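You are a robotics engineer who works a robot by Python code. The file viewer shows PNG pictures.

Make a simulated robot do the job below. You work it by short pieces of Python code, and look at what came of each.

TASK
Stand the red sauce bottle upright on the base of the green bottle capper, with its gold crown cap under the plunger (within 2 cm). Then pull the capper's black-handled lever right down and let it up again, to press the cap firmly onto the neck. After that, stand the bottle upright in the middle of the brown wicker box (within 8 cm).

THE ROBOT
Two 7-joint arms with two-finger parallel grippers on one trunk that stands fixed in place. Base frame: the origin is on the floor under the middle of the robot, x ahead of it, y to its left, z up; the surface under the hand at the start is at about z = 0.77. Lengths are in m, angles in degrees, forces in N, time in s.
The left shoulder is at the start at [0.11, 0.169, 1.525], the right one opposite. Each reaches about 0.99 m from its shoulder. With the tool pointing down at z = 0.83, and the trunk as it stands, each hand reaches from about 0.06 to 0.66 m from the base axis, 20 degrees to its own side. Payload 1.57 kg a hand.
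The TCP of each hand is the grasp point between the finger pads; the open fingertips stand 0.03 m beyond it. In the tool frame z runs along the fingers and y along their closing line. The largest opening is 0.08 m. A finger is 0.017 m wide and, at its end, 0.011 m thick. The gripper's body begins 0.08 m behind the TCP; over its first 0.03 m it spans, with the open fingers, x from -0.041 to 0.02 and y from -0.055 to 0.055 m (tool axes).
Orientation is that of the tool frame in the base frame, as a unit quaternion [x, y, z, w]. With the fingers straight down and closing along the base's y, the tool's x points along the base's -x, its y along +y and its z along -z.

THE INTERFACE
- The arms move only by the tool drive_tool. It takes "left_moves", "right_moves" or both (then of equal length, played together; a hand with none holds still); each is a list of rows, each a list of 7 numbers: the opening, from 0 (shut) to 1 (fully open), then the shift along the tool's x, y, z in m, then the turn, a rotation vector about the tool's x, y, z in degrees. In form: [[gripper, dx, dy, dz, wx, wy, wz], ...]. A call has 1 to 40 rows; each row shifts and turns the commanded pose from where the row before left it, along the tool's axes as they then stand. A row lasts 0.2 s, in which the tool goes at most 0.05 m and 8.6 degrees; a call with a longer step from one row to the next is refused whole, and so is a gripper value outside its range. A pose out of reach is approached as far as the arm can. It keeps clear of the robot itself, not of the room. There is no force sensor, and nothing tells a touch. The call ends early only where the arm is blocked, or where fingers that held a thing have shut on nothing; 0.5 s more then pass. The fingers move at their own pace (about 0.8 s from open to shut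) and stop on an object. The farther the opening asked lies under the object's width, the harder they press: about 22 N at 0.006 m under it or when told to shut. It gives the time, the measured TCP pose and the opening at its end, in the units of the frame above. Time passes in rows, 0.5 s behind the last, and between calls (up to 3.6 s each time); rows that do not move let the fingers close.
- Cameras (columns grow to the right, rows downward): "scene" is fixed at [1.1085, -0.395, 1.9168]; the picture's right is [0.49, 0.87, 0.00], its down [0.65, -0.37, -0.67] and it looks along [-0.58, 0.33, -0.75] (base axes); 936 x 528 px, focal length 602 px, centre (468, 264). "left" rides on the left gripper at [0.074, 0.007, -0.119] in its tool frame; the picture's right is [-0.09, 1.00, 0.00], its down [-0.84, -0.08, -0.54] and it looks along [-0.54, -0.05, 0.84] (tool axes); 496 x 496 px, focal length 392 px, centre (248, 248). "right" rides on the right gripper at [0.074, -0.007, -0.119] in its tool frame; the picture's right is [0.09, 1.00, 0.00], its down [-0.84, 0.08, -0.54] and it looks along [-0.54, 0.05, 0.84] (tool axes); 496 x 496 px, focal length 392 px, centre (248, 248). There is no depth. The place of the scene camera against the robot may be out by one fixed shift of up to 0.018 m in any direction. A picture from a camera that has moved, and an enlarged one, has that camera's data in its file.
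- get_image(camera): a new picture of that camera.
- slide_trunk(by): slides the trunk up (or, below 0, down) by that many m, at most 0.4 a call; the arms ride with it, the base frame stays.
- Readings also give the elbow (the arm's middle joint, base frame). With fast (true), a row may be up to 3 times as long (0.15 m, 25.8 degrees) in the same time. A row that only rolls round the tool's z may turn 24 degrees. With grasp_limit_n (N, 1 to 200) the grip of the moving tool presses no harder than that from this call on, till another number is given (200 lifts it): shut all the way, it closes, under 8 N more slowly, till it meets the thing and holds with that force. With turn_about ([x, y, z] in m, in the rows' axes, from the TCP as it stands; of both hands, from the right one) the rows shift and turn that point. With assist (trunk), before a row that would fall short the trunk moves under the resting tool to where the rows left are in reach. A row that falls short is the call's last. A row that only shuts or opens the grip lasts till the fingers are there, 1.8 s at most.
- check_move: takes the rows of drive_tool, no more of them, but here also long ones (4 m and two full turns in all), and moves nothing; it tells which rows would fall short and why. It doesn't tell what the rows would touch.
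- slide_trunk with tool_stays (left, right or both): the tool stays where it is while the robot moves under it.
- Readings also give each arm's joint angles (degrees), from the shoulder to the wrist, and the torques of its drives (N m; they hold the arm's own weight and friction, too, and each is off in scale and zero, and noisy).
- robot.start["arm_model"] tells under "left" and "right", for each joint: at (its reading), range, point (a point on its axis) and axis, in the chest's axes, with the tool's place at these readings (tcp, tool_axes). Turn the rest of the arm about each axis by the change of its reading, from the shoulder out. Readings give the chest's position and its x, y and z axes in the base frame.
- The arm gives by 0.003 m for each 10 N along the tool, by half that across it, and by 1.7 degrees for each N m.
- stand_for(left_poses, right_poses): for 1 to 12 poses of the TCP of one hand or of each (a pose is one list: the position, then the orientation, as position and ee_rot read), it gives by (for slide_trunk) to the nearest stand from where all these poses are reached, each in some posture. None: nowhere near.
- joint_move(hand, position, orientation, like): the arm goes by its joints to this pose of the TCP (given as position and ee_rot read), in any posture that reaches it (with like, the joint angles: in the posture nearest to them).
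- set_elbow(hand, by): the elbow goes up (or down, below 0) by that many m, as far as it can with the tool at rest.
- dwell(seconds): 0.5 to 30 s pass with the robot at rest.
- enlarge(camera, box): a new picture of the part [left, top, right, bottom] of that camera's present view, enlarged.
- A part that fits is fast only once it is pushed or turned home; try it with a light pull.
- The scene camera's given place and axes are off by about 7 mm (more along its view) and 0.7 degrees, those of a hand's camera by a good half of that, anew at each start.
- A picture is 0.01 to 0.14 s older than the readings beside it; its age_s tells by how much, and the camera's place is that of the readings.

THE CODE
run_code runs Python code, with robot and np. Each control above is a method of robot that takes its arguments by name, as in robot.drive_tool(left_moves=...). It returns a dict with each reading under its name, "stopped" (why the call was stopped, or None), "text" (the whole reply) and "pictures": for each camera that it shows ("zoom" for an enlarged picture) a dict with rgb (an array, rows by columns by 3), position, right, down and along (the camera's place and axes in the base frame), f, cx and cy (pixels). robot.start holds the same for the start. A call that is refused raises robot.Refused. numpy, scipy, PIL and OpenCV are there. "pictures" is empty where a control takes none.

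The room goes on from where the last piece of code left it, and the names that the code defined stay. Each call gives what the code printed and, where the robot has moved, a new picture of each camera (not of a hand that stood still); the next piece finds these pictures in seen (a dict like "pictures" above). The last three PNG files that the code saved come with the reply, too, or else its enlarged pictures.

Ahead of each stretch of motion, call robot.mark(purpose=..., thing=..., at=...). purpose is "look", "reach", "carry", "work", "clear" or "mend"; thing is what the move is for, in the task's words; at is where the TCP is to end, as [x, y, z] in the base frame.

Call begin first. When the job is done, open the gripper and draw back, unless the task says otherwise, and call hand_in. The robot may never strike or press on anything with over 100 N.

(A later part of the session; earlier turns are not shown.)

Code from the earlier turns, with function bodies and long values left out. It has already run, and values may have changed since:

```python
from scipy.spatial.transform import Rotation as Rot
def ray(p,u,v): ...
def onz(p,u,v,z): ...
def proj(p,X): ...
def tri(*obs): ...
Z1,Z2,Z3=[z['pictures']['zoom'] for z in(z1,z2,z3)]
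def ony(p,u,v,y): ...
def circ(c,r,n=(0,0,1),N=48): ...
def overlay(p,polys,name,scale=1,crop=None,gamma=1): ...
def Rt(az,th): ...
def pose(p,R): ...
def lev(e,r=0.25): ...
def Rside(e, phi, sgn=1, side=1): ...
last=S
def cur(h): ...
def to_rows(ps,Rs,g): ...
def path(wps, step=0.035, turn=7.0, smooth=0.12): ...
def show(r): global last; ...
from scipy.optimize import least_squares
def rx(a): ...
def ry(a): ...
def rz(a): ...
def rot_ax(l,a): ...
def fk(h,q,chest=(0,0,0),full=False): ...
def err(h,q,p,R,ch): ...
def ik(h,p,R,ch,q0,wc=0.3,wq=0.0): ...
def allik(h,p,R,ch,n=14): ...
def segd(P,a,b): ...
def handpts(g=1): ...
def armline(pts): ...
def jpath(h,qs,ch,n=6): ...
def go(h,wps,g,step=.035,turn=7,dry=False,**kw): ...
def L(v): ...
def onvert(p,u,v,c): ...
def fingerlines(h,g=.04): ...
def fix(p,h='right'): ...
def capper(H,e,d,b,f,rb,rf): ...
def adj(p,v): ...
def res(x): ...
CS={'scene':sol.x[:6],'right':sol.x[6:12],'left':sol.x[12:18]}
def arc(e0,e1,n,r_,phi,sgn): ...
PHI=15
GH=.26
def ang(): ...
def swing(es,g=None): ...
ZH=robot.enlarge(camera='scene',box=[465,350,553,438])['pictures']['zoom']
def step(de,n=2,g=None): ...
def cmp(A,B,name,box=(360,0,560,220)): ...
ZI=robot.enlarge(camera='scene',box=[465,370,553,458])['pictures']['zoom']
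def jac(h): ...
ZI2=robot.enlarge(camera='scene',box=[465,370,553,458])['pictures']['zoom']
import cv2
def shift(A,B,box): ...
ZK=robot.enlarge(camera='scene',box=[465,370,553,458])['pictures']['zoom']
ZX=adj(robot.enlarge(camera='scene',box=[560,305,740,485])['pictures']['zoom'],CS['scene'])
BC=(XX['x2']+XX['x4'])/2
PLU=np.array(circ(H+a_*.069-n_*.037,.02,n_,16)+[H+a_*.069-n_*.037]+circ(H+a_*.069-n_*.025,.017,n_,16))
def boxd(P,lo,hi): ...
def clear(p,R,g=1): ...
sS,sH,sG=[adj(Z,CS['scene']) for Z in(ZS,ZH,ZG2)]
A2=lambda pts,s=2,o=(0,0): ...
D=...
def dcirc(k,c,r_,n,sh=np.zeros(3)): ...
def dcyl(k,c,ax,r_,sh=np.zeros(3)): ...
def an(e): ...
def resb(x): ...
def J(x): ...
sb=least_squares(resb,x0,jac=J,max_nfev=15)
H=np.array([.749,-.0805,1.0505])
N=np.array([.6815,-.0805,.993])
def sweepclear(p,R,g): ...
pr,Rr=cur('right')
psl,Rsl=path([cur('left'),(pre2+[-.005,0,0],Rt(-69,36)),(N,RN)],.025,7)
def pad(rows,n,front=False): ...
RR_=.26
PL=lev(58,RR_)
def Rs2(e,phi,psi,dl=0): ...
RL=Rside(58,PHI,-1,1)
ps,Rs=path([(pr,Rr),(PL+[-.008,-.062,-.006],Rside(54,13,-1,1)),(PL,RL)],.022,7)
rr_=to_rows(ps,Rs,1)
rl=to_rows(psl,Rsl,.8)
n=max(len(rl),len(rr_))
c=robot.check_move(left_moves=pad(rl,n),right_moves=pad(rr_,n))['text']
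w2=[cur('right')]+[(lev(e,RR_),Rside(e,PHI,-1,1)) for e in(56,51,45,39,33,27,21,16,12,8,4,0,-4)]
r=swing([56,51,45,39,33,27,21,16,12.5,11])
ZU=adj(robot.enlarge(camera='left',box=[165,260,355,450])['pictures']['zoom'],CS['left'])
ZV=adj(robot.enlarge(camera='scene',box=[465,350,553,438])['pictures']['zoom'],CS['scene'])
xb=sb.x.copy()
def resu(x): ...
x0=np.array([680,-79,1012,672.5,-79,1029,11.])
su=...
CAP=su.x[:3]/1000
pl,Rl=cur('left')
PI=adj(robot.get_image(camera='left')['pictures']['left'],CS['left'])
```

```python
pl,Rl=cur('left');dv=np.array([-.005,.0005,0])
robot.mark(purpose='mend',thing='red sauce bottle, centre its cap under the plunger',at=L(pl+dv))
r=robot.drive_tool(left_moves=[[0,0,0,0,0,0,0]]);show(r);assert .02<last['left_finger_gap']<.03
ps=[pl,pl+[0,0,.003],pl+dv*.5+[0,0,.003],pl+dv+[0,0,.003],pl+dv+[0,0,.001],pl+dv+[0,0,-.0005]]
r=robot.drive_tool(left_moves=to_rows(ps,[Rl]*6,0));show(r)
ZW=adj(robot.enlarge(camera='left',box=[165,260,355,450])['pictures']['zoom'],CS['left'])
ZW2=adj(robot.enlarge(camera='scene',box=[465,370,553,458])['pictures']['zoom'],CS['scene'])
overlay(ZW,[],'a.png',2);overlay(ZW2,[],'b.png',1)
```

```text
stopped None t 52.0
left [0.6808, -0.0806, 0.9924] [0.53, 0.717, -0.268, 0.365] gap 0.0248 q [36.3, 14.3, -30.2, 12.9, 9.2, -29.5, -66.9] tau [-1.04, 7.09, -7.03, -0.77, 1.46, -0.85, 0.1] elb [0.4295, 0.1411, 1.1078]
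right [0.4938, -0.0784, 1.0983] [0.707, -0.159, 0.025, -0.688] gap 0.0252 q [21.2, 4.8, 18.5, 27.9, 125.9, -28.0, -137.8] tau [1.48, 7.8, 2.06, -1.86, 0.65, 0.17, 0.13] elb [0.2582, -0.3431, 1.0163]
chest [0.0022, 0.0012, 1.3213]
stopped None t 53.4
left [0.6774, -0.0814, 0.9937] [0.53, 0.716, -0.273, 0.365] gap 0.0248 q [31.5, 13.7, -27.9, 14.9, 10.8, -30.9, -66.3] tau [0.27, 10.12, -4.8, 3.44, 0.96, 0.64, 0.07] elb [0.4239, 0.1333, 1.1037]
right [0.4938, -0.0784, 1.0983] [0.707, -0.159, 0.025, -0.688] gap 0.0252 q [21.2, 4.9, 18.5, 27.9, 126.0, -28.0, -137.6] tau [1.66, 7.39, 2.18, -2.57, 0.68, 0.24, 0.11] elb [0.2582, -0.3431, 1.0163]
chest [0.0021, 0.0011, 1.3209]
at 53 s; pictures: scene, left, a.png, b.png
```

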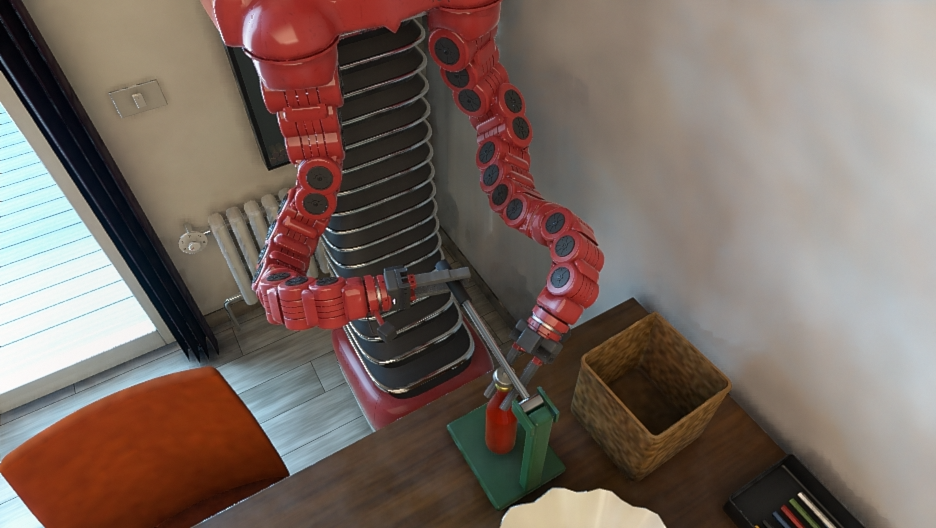

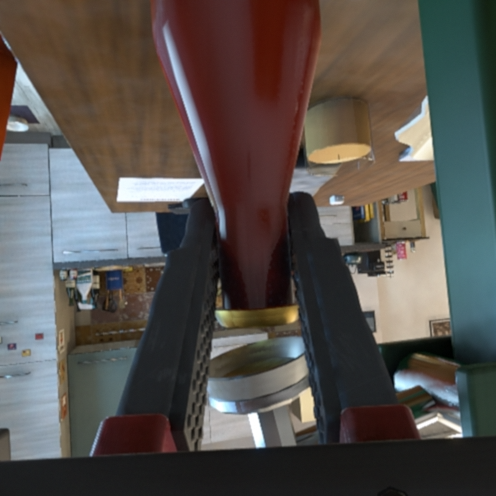

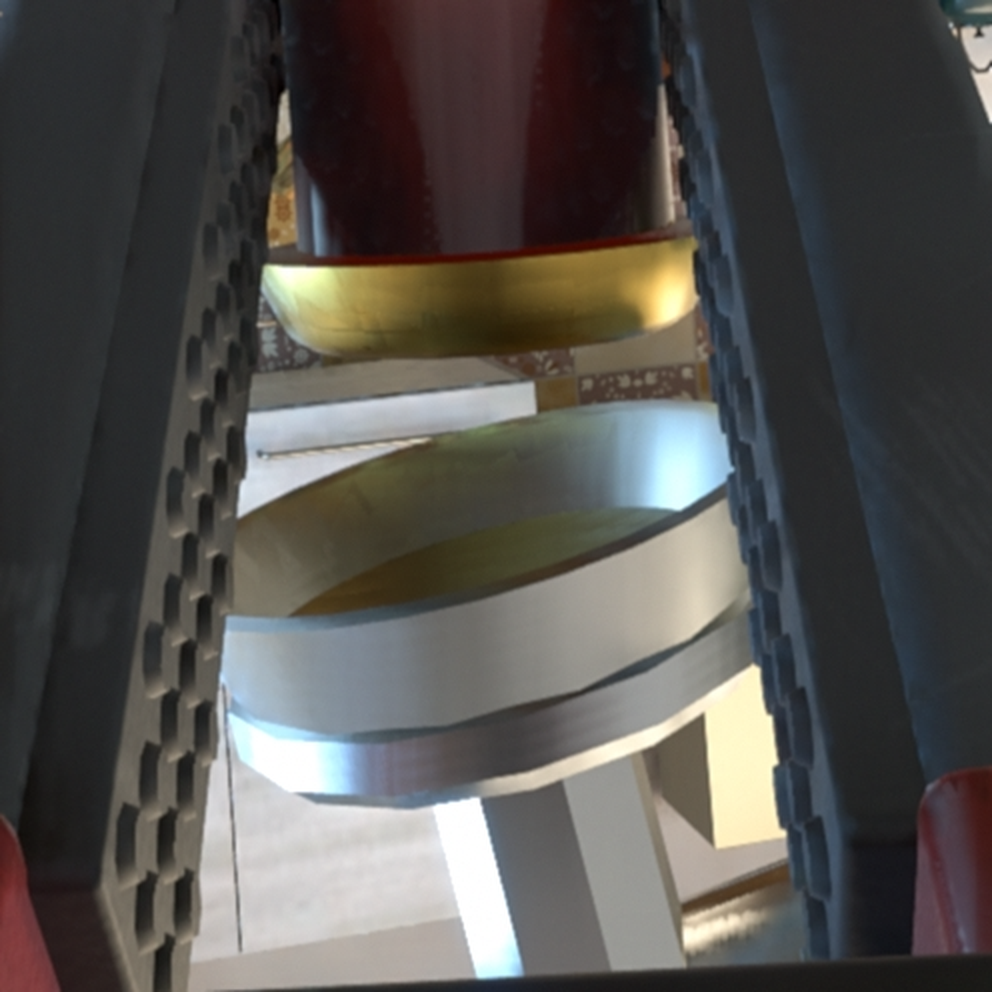

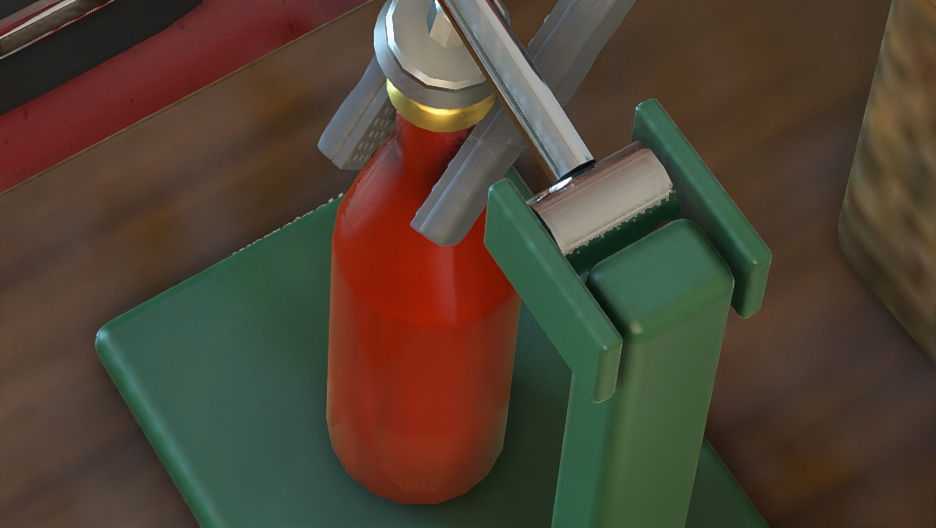

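```python
dcap=np.array([-14,-12.])
try:
    M_=np.float32([[1,0,14],[0,1,12]]);Wp=dict(rgb=cv2.warpAffine(ZW2['rgb'],M_,(936,528)))
    dcap=dcap+shift(ZK,Wp,(408,124,478,150));print(dcap,shift(ZK,Wp,(335,440,520,525)))
except Exception as ex: print(ex)
D['capW']=(sG,D['capS'][1]+[-.6,-.1]+dcap);D['rimV']=(sH,D['rimH'][1]+[-2.11,-9.67])
def fitc(k,c0,r_,n):
    f=lambda x:dcirc(k,np.r_[x,c0[2]]/1000,r_,n)
    return least_squares(f,c0[:2],jac=lambda x:np.array([(f(x+np.eye(2)[i]*.02)-f(x-np.eye(2)[i]*.02))/.04 for i in range(2)]).T).x
b=fitc('rimV',su.x[3:6],xb[8]/1000,an(10.9)[1]);c0=fitc('capS',su.x[:3],xb[10]/1000,(0,0,1));c1=fitc('capW',su.x[:3],xb[10]/1000,(0,0,1))
print('cap-bell before',c0-b,'now',c1-b)
```

```text
[-13.   -11.43] [-0.93  1.09]
cap-bell before [ 7.8559 -0.0424] now [ 2.8216 -1.3934]
at 53 s; pictures: none, as the robot has not moved
```

```python
r=robot.drive_tool(left_moves=[[.8,0,0,0,0,0,0]]);show(r)
robot.mark(purpose='work',thing="capper's black-handled lever",at=L(lev(5.5,RR_)))
r=step(-5.0,5,0.15)
ZW3=adj(robot.enlarge(camera='left',box=[165,260,355,450])['pictures']['zoom'],CS['left'])
ZW4=adj(robot.enlarge(camera='scene',box=[465,370,553,458])['pictures']['zoom'],CS['scene'])
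overlay(ZW3,[],'a.png',2);cmp(ZI,ZW4,'b.png')
```

```text
stopped None t 54.2
left [0.6772, -0.0799, 0.9924] [0.53, 0.717, -0.271, 0.364] gap 0.0639 q [31.4, 13.7, -27.8, 14.9, 10.7, -30.9, -66.4] tau [0.07, 10.13, -6.64, 3.27, 1.54, 0.32, 0.07] elb [0.4245, 0.1336, 1.0998]
right [0.4938, -0.0785, 1.0983] [0.707, -0.159, 0.025, -0.688] gap 0.0252 q [21.2, 4.9, 18.5, 27.9, 126.0, -28.0, -137.6] tau [1.81, 7.52, 2.52, -1.54, 0.69, 0.8, 0.14] elb [0.2564, -0.3402, 1.0132]
chest [0.0022, 0.0011, 1.3208]
stopped None t 55.7
left [0.6768, -0.0797, 0.9923] [0.529, 0.716, -0.272, 0.365] gap 0.0639 q [31.4, 13.7, -27.8, 14.9, 10.8, -30.9, -66.5] tau [0.45, 10.3, -6.46, 3.48, 1.6, 0.25, 0.11] elb [0.4245, 0.1336, 1.0998]
right [0.4907, -0.0784, 1.0828] [0.703, -0.135, 0.052, -0.696] gap 0.0251 q [21.9, 4.1, 16.5, 27.4, 123.5, -28.8, -144.9] tau [1.9, -13.9, 10.81, -8.47, -3.57, -10.4, -0.44] elb [0.2507, -0.3313, 1.0029]
chest [0.0019, 0.0003, 1.32]
angle (np.float64(7.127746409390182), np.float64(0.2603116977778755))
at 56 s; pictures: scene, right, left, a.png, b.png
```

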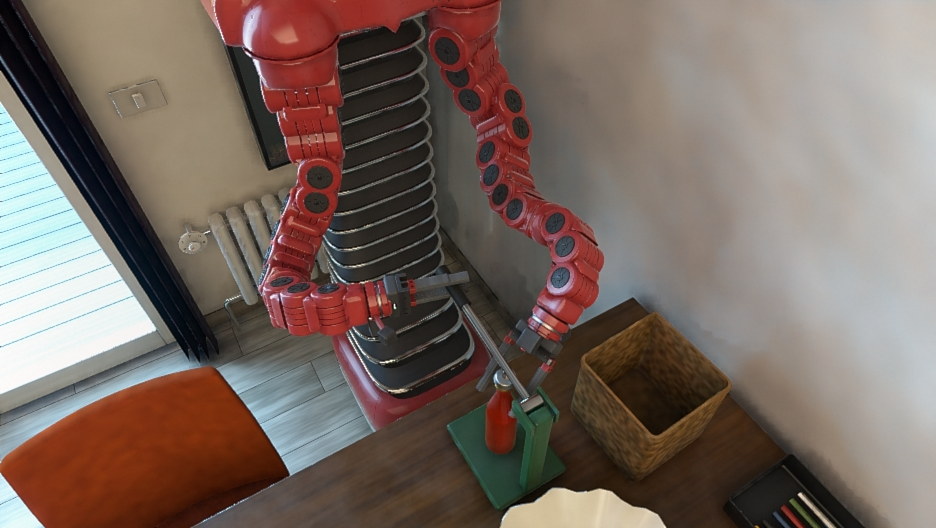

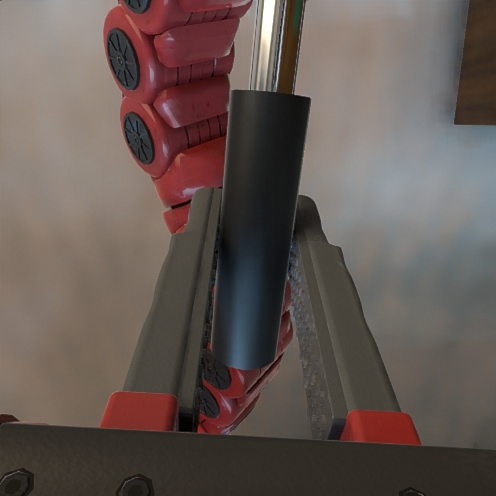

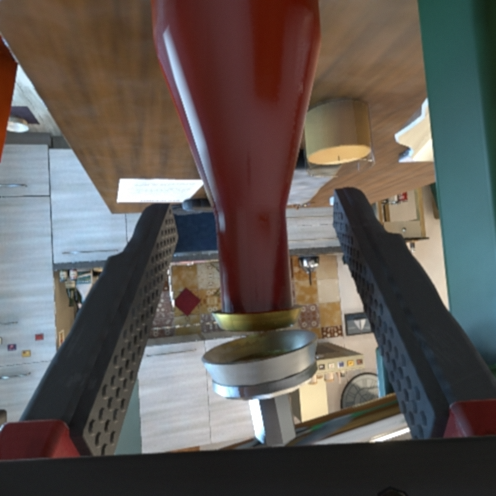

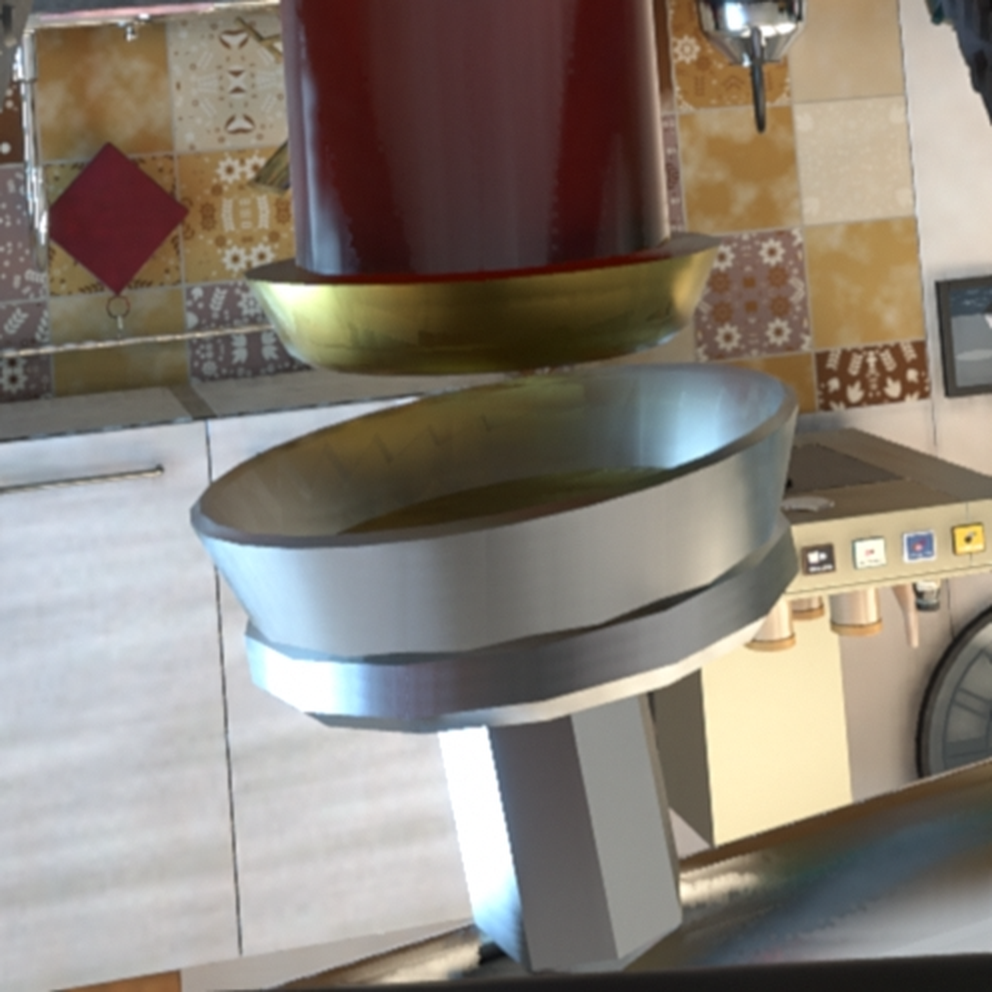

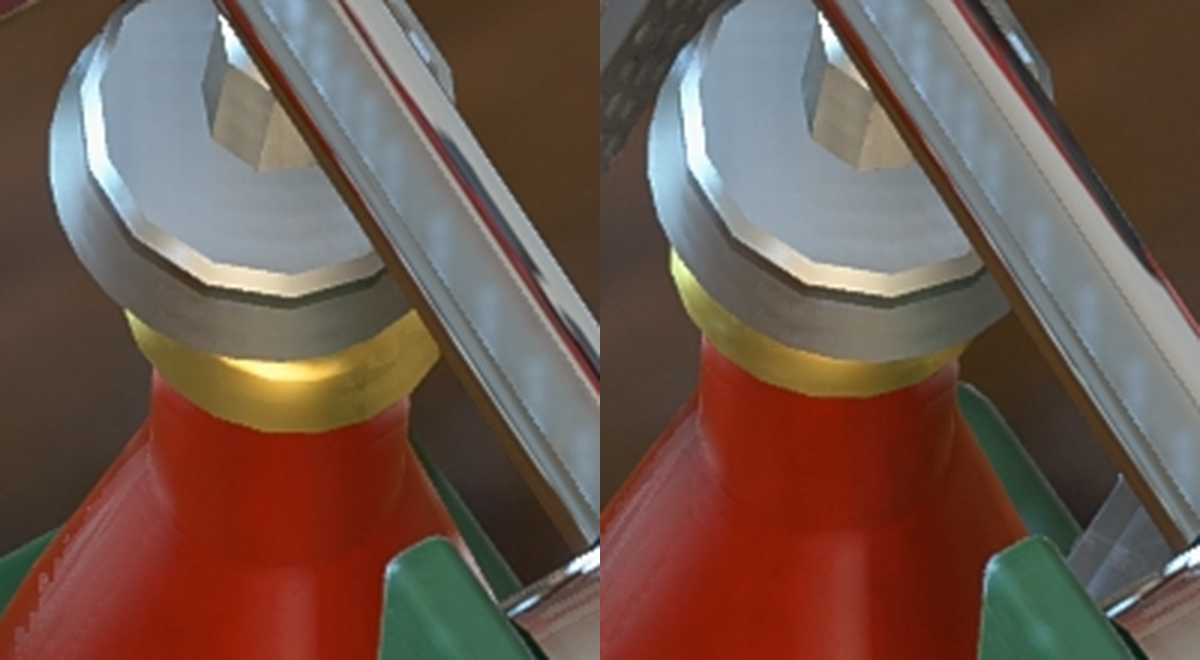

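```python
print('bell vs first press',shift(ZI2,ZW4,(385,5,470,80)),'head',shift(ZI2,ZW4,(580,310,640,410)))
pb_,Rb_=np.array([0.4938,-0.0785,1.0983]),Rot.from_quat([0.707,-0.159,0.025,-0.688])
Q=Rot.from_rotvec([0,np.radians(-5),0]);pc_,Rc_=H+Q.apply(pb_-H),Q*Rb_
es=[7.5,11,16,22,28,34,40,46,51,55,57.3]
w=[(pc_,Rc_)]+[(lev(e,RR_),Rside(e,PHI,-1,1)) for e in es]
rows=to_rows([a for a,b in w],[b for a,b in w],[.15]+[GH]*10)
c=robot.check_move(right_moves=rows)['text'];print(c);assert c.startswith('every')
robot.mark(purpose='work',thing="capper's black-handled lever",at=L(lev(57.3,RR_)))
r=robot.drive_tool(right_moves=rows);show(r);print(ang())
pl,Rl=cur('left')
def botclear(p):
    b0=p+[0,0,-.205];P=np.array([c for z,r_ in((0,.03),(.03,.03),(.06,.03),(.09,.03),(.13,.03),(.16,.022),(.19,.013),(.231,.016)) for c in circ(b0+[0,0,z],r_,N=16)])
    return np.array([np.linalg.norm(P[:,None]-PLU,axis=2).min(),segd(P,H,lev(58.3,.305)).min()-.012,boxd(P,[.668,.08,.77],[.88,.295,.97])])
ABV=np.array([BC[0],BC[1],1.215])
carry=[(pl+[-.004,.006,.02],Rl),(np.array([.635,-.005,1.07]),Rt(-55,36)),(np.array([.655,.045,1.205]),Rt(-28,36)),(ABV,Rt(-5,36))]
ps,Rs=path([(pl,Rl)]+carry,.028,6)
for p,R in zip(ps,Rs): print(p,clear(p,R,.35)[:4].round(3),botclear(p).round(3))
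rows=to_rows(ps,Rs,0);print(robot.check_move(left_moves=rows+to_rows([ABV,ABV+[0,0,-.12],ABV+[0,0,-.24]],[Rt(-5,36)]*3,0))['text'])
```

```text
bell vs first press [0.33 0.78] head [0.6  1.15]
every row is in reach
stopped None t 58.5
left [0.6776, -0.0814, 0.9922] [0.529, 0.717, -0.27, 0.365] gap 0.0639 q [30.6, 13.6, -27.5, 15.3, 11.0, -31.2, -66.3] tau [0.91, 10.34, -5.89, 3.36, 1.59, 0.3, 0.11] elb [0.4253, 0.1318, 1.0978]
right [0.6088, -0.0819, 1.2703] [0.66, -0.417, -0.256, -0.57] gap 0.0251 q [-7.5, 20.4, 28.5, 16.3, 123.4, -36.1, -81.8] tau [1.4, 10.37, 3.62, 0.55, 0.68, 0.37, -0.08] elb [0.4237, -0.3276, 1.1983]
chest [0.0033, 0.0002, 1.3196]
(np.float64(57.46812733461363), np.float64(0.260706885217863))
[ 0.6776 -0.0814  0.9922] [0.044 0.028 0.033 0.019] [0.053 0.052 0.132]
[ 0.6753 -0.0781  1.0053] [0.045 0.028 0.033 0.024] [0.04  0.047 0.128]
[ 0.6672 -0.0658  1.0248] [0.046 0.04  0.033 0.042] [0.025 0.045 0.116]
[ 0.6538 -0.0454  1.0394] [0.052 0.043 0.044 0.068] [0.027 0.055 0.096]
[ 0.641  -0.0231  1.0531] [0.066 0.048 0.059 0.095] [0.042 0.069 0.077]
[ 0.635  -0.0055  1.0693] [0.077 0.053 0.074 0.112] [0.057 0.078 0.062]
[0.6358 0.0055 1.0928] [0.079 0.053 0.082 0.12 ] [0.07  0.078 0.051]
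[0.6382 0.0142 1.1233] [0.07  0.056 0.098 0.14 ] [0.067 0.076 0.043]
[0.6419 0.0217 1.1551] [0.061 0.073 0.118 0.166] [0.064 0.077 0.034]
[0.6466 0.0295 1.1829] [0.061 0.091 0.135 0.191] [0.07  0.082 0.027]
[0.652  0.0389 1.2011] [0.069 0.108 0.147 0.206] [0.076 0.086 0.03 ]
[0.6582 0.0511 1.2063] [0.083 0.119 0.152 0.21 ] [0.086 0.095 0.031]
[0.6679 0.0661 1.2087] [0.1   0.131 0.157 0.212] [0.1   0.107 0.034]
[0.6811 0.0836 1.2108] [0.116 0.146 0.164 0.214] [0.116 0.123 0.036]
[0.6973 0.1033 1.2124] [0.135 0.165 0.175 0.216] [0.137 0.142 0.037]
[0.7163 0.1251 1.2137] [0.156 0.188 0.191 0.217] [0.161 0.164 0.039]
[0.7374 0.1488 1.2145] [0.177 0.215 0.211 0.218] [0.188 0.187 0.04 ]
[0.7602 0.1741 1.2149] [0.201 0.243 0.233 0.218] [0.218 0.213 0.04 ]
[0.7722 0.1872 1.215 ] [0.214 0.252 0.245 0.218] [0.234 0.228 0.04 ]
every row is in reach
at 58 s; pictures: scene, right
```

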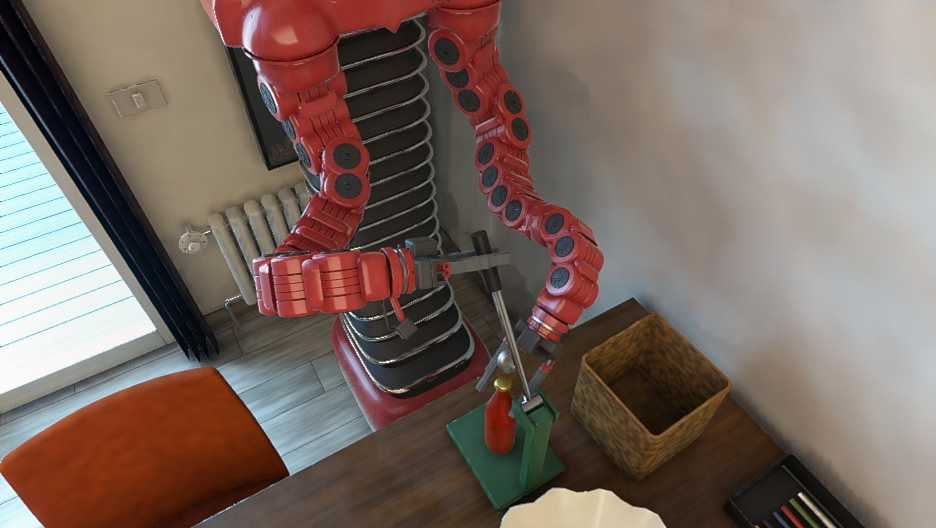

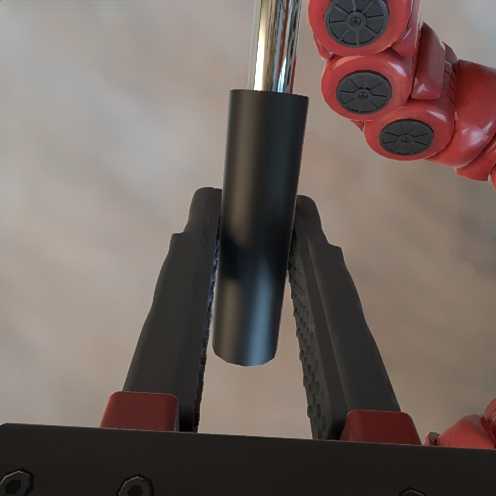

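```python
pr,Rr=cur('right');tgt=np.array([.59,-.215,1.245])
ps,Rs=path([(pr,Rr),(pr+[-.002,-.05,.003],Rr),(tgt,Rside(52,10,-1,1))],.03,7)
rows=[[1,0,0,0,0,0,0]]+to_rows(ps,Rs,1)
c=robot.check_move(right_moves=rows)['text'];assert c.startswith('every'),c
robot.mark(purpose='clear',thing="capper's black-handled lever",at=L(tgt))
r=robot.drive_tool(right_moves=rows);show(r);assert r['stopped'] is None
robot.mark(purpose='reach',thing='red sauce bottle',at=L(cur('left')[0]))
r=robot.drive_tool(left_moves=[[0,0,0,0,0,0,0]]);show(r);assert .02<last['left_finger_gap']<.03
PJ=robot.get_image(camera='left')['pictures']['left'];zgr=cur('left')[0][2]
robot.mark(purpose='carry',thing='red sauce bottle',at=[float(BC[0]),float(BC[1]),.983])
r=go('left',carry,0,.028,6)
ZM=adj(robot.enlarge(camera='scene',box=[560,260,790,490])['pictures']['zoom'],CS['scene'])
```

```text
stopped None t 63.9
left [0.6767, -0.0803, 0.992] [0.53, 0.716, -0.271, 0.364] gap 0.0639 q [31.4, 13.7, -27.8, 14.9, 10.8, -30.9, -66.4] tau [0.44, 10.0, -6.27, 3.53, 1.63, 0.25, 0.06] elb [0.4249, 0.1324, 1.1002]
right [0.5901, -0.2145, 1.2448] [0.657, -0.363, -0.253, -0.61] gap 0.0797 q [81.0, 26.0, -29.0, 6.1, 78.2, -37.2, -112.4] tau [1.4, 9.43, -1.92, 3.37, 1.71, 0.12, 0.08] elb [0.3747, -0.4306, 1.2218]
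chest [0.0038, 0.0002, 1.3209]
stopped None t 65.3
left [0.6763, -0.0808, 0.9916] [0.53, 0.715, -0.271, 0.366] gap 0.0248 q [31.3, 13.5, -27.8, 15.1, 10.8, -31.0, -66.8] tau [1.15, 13.05, -7.38, 6.37, 2.02, 1.37, 0.06] elb [0.4239, 0.1312, 1.098]
right [0.5901, -0.2156, 1.2442] [0.658, -0.365, -0.252, -0.608] gap 0.0797 q [81.0, 26.0, -29.0, 6.2, 78.1, -37.2, -112.1] tau [1.21, 9.47, -1.97, 3.09, 1.72, 0.26, 0.08] elb [0.3753, -0.4342, 1.2221]
chest [0.0032, -0.0022, 1.3196]
18 every row is in reach
stopped None t 71.4
left [0.7722, 0.187, 1.2168] [0.04, 0.89, -0.02, 0.454] gap 0.0247 q [-17.7, 20.0, 28.4, 23.1, 46.7, -32.7, 7.9] tau [0.61, 22.25, 3.04, 8.49, -0.3, 4.47, 0.06] elb [0.4406, 0.2438, 1.2232]
right [0.591, -0.2149, 1.245] [0.658, -0.365, -0.252, -0.608] gap 0.0797 q [81.2, 26.0, -29.1, 6.2, 78.1, -37.2, -112.0] tau [0.28, 9.41, -1.91, 3.36, 1.82, 0.21, -0.01] elb [0.374, -0.433, 1.2227]
chest [0.0051, -0.0018, 1.3199]
at 71 s; pictures: scene, right, left, 310_zoom.png
```

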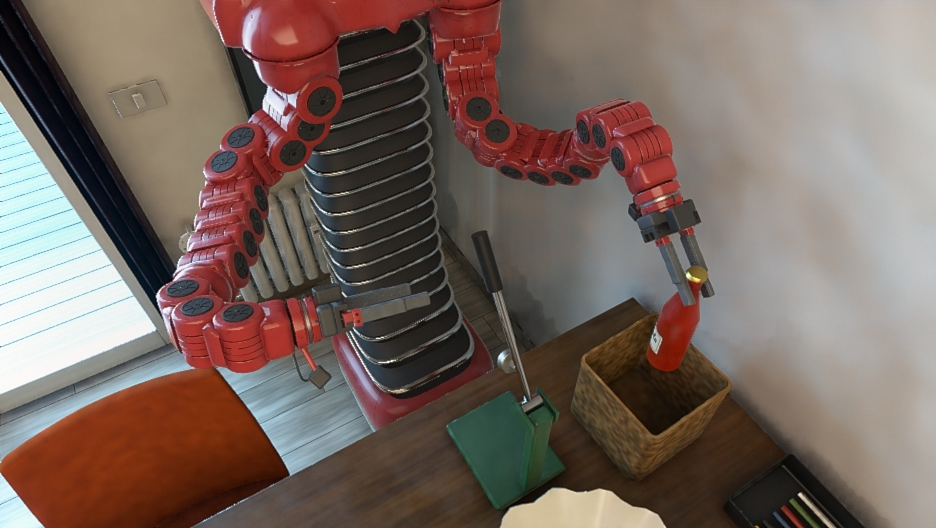

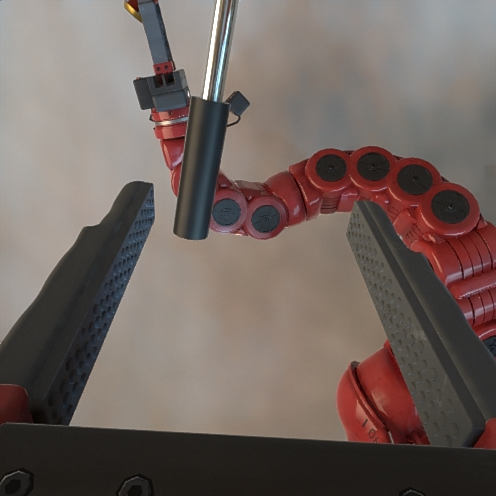

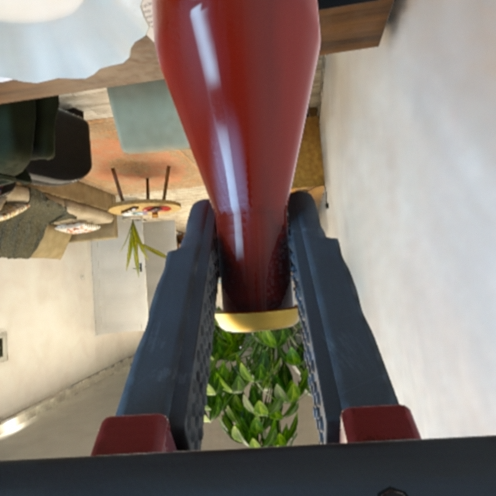

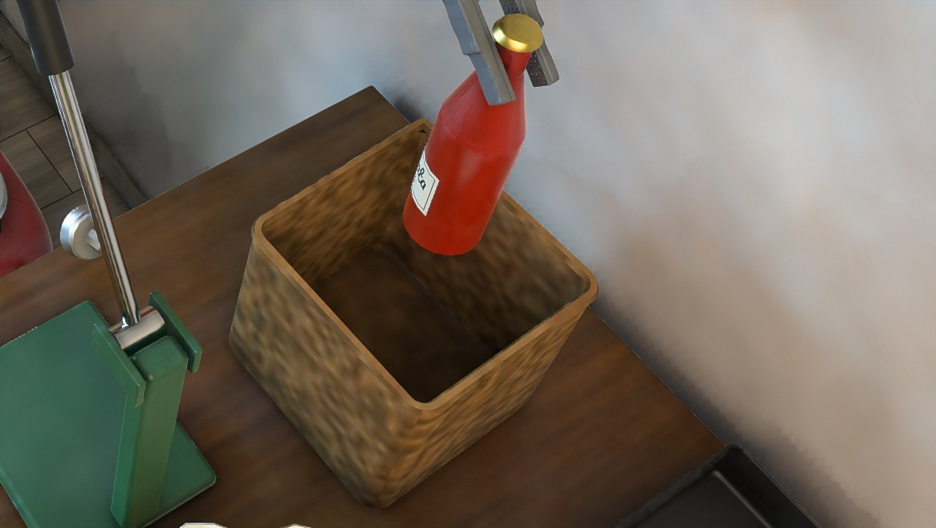

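```python
RB=Rt(-5,36);pl,Rl=cur('left')
zs=[1.20,1.17,1.135,1.10,1.065,1.035,1.012,.998,.990,.986,.983]
ps=[pl]+[np.array([BC[0],BC[1],z]) for z in zs];Rs=[Rl]+[RB]*len(zs)
print(clear(ps[-1]+[0,0,-.008],RB,.8))
rows=to_rows(ps,Rs,0);c=robot.check_move(left_moves=rows)['text'];assert c.startswith('every'),c
r=robot.drive_tool(left_moves=rows);show(r)
for i in range(3):
    if r['stopped'] or last['left_joint torques'][5]<2.3: break
    r=robot.drive_tool(left_moves=[[0]+L(RB.inv().apply([0,0,-.0025]))+[0,0,0]]);show(r)
print(jac('left')[:,2])
ZN=adj(robot.enlarge(camera='scene',box=[560,305,740,485])['pictures']['zoom'],CS['scene'])
```

```text
[0.2051 0.2016 0.1912 0.     0.205 ]
stopped None t 73.9
left [0.7732, 0.1885, 0.9825] [0.041, 0.89, -0.02, 0.454] gap 0.0247 q [-18.7, 10.0, 25.2, 21.1, 40.1, -20.9, 8.8] tau [0.43, 21.11, 6.49, 10.18, -0.28, 4.77, 0.08] elb [0.3864, 0.2473, 1.0711]
right [0.5912, -0.2146, 1.2449] [0.658, -0.365, -0.252, -0.608] gap 0.0797 q [81.1, 26.0, -29.1, 6.2, 78.1, -37.2, -112.1] tau [0.64, 9.92, -1.63, 3.38, 1.78, 0.2, 0.04] elb [0.3741, -0.4333, 1.2228]
chest [0.0051, -0.0016, 1.3199]
stopped None t 74.5
left [0.7734, 0.189, 0.9805] [0.04, 0.89, -0.019, 0.454] gap 0.0247 q [-18.7, 9.9, 25.2, 21.1, 40.1, -20.8, 8.8] tau [0.02, 20.91, 6.05, 10.47, -0.39, 4.35, 0.1] elb [0.3859, 0.2466, 1.0677]
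right [0.5913, -0.2146, 1.2449] [0.658, -0.365, -0.252, -0.608] gap 0.0797 q [81.1, 26.0, -29.1, 6.2, 78.1, -37.2, -112.1] tau [0.85, 9.57, -1.93, 3.31, 1.77, 0.19, 0.05] elb [0.3741, -0.4333, 1.2228]
chest [0.0052, -0.0016, 1.3199]
stopped None t 75.2
left [0.7729, 0.188, 0.9809] [0.04, 0.889, -0.02, 0.456] gap 0.0247 q [-18.8, 9.9, 25.2, 21.1, 39.9, -20.7, 8.9] tau [-0.46, 7.29, 2.73, 0.72, 0.16, -0.68, 0.03] elb [0.3876, 0.25, 1.0708]
right [0.5907, -0.2146, 1.245] [0.658, -0.365, -0.252, -0.608] gap 0.0797 q [80.9, 26.0, -29.0, 6.2, 78.1, -37.2, -112.2] tau [0.42, 9.62, -1.64, 3.46, 1.8, 0.17, 0.0] elb [0.3741, -0.4333, 1.2228]
chest [0.004, -0.0003, 1.3204]
[ 0.      1.8192  0.3798  1.3263 -0.0321  0.6865  0.    ]
at 75 s; pictures: scene, left, 316_zoom.png
```

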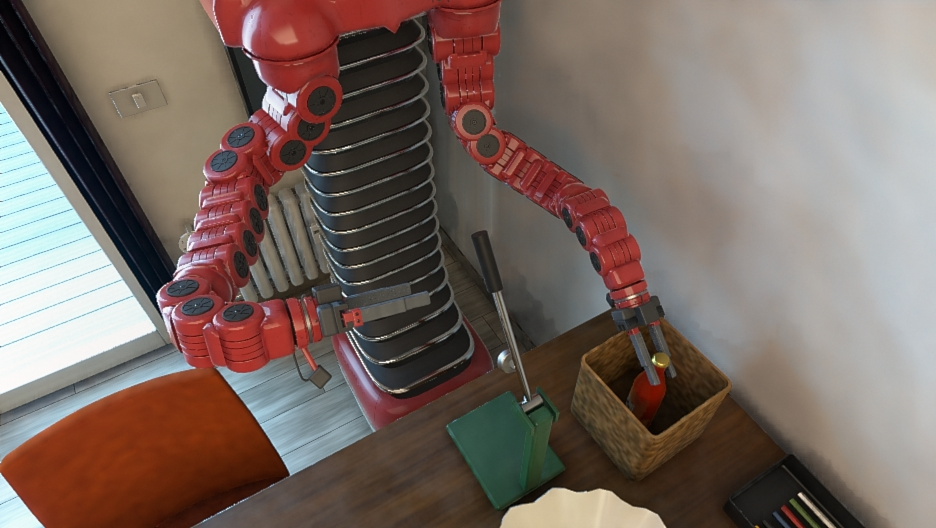

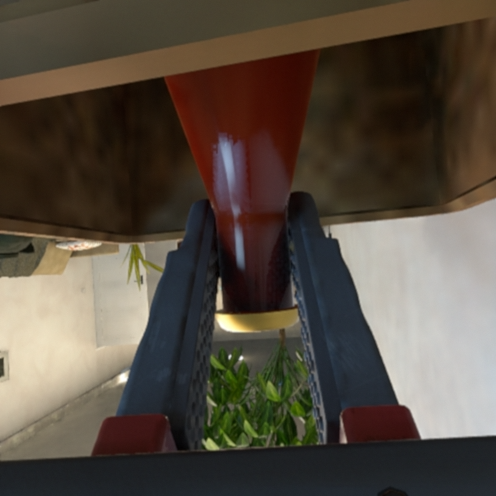

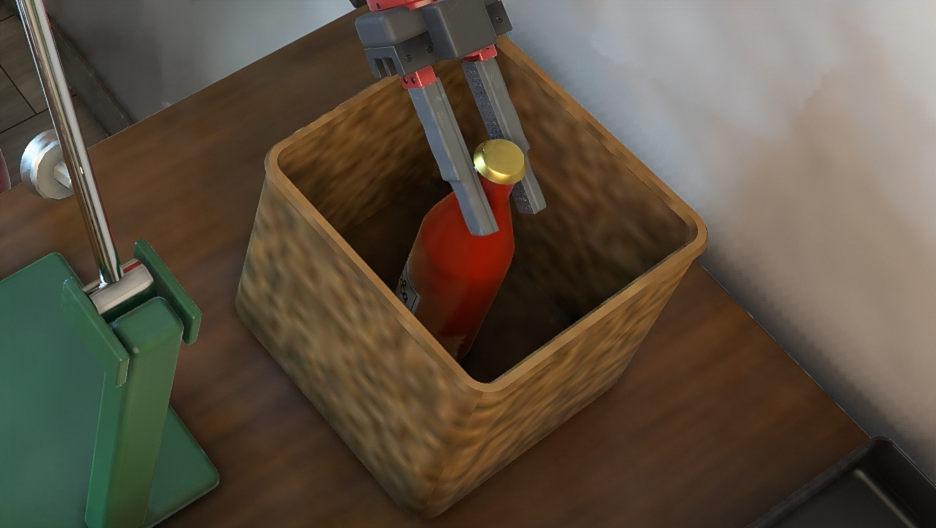

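```python
pl,Rl=cur('left');end=pl-.13*Rl.apply([0,0,1])+[0,0,.045]
ps,Rs=path([(pl,Rl),(end,Rl)],.032,7);rows=[[1,0,0,0,0,0,0]]+to_rows(ps,Rs,1)
c=robot.check_move(left_moves=rows)['text'];assert c.startswith('every'),c
robot.mark(purpose='clear',thing='red sauce bottle',at=L(end))
r=robot.drive_tool(left_moves=rows);show(r)
ZO=adj(robot.enlarge(camera='scene',box=[560,305,740,485])['pictures']['zoom'],CS['scene'])
ZO2=robot.enlarge(camera='scene',box=[420,210,620,528])['pictures']['zoom']
print('box',shift(ZX,ZO,(250,120,330,200)),'capper',shift(Z1,ZO2,(335,335,385,390)),'plunger',shift(Z1,ZO2,(425,228,470,280)))
print('cap',onz(ZO,499,162,1.0015),'box centre',BC)
```

```text
stopped None t 77.9
left [0.6674, 0.1972, 1.0992] [0.041, 0.889, -0.018, 0.456] gap 0.0802 q [7.0, 10.5, 25.4, 33.7, 54.5, -31.0, 27.0] tau [0.65, 10.08, 0.61, 1.47, -0.65, 0.76, 0.05] elb [0.3414, 0.3145, 1.1294]
right [0.5907, -0.2145, 1.2451] [0.659, -0.364, -0.252, -0.608] gap 0.0797 q [80.9, 26.0, -28.9, 6.2, 78.0, -37.2, -112.3] tau [1.21, 9.54, -2.13, 3.08, 1.71, 0.19, 0.06] elb [0.3732, -0.4332, 1.2241]
chest [0.0042, -0.0018, 1.3214]
box [-0.01  0.07] capper [-1.1   0.16] plunger [-1.1  -0.44]
cap [0.7744 0.1837 1.0015] box centre [0.7722 0.1872 0.9611]
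at 78 s; pictures: scene, left, 320_zoom.png, 321_zoom.png
```

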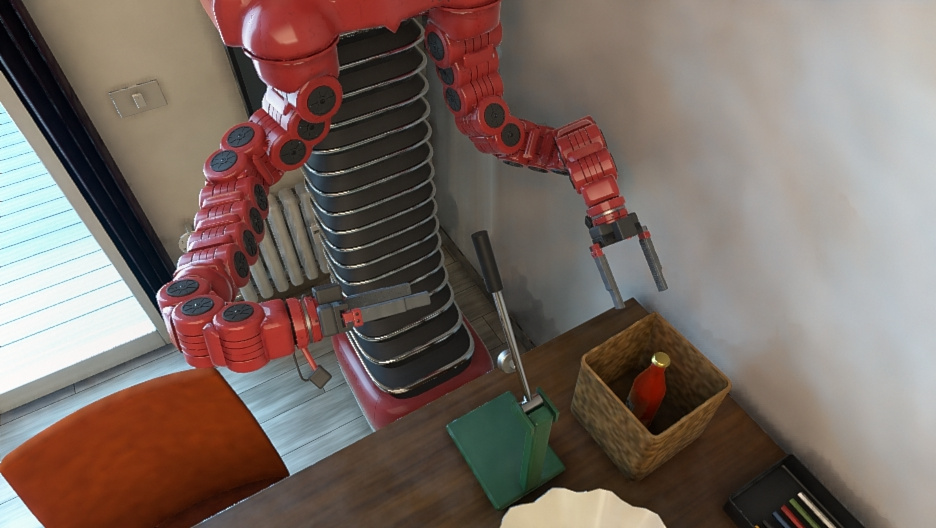

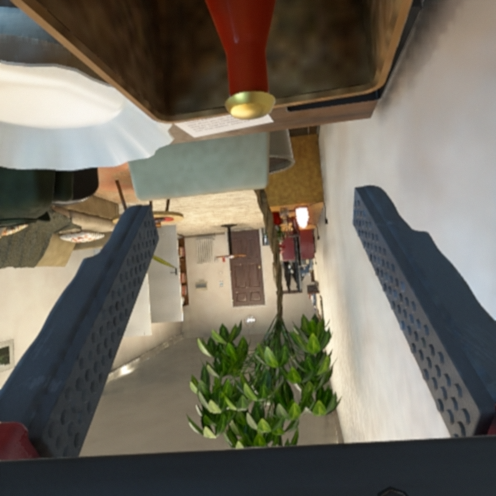

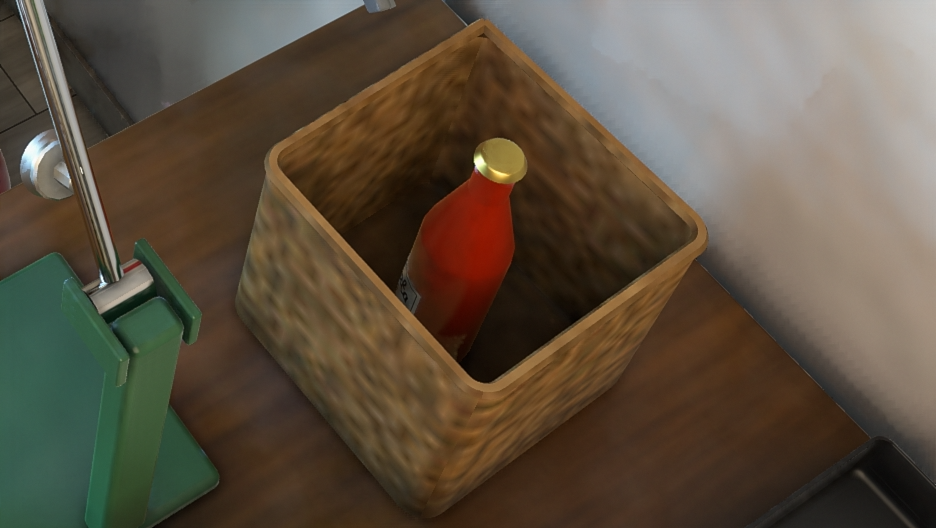

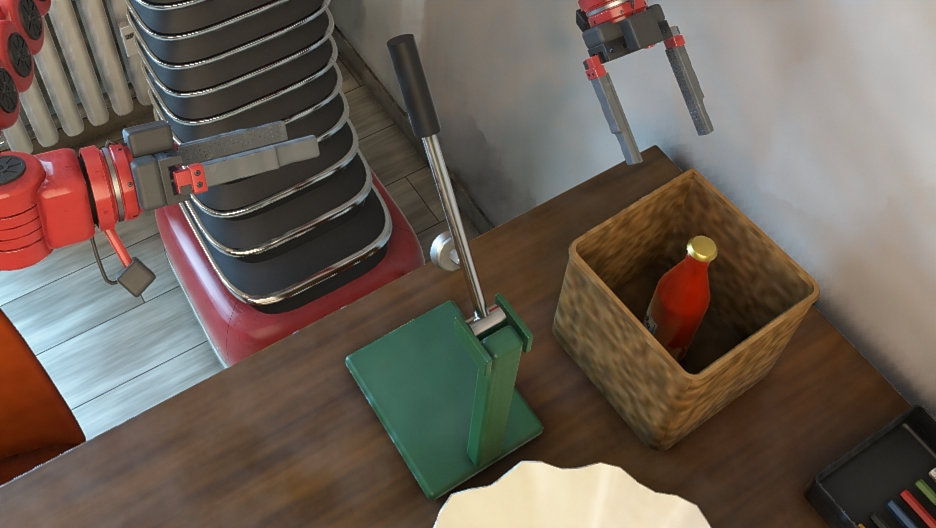

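Request:
hand_in()

```text
Handed in.
```

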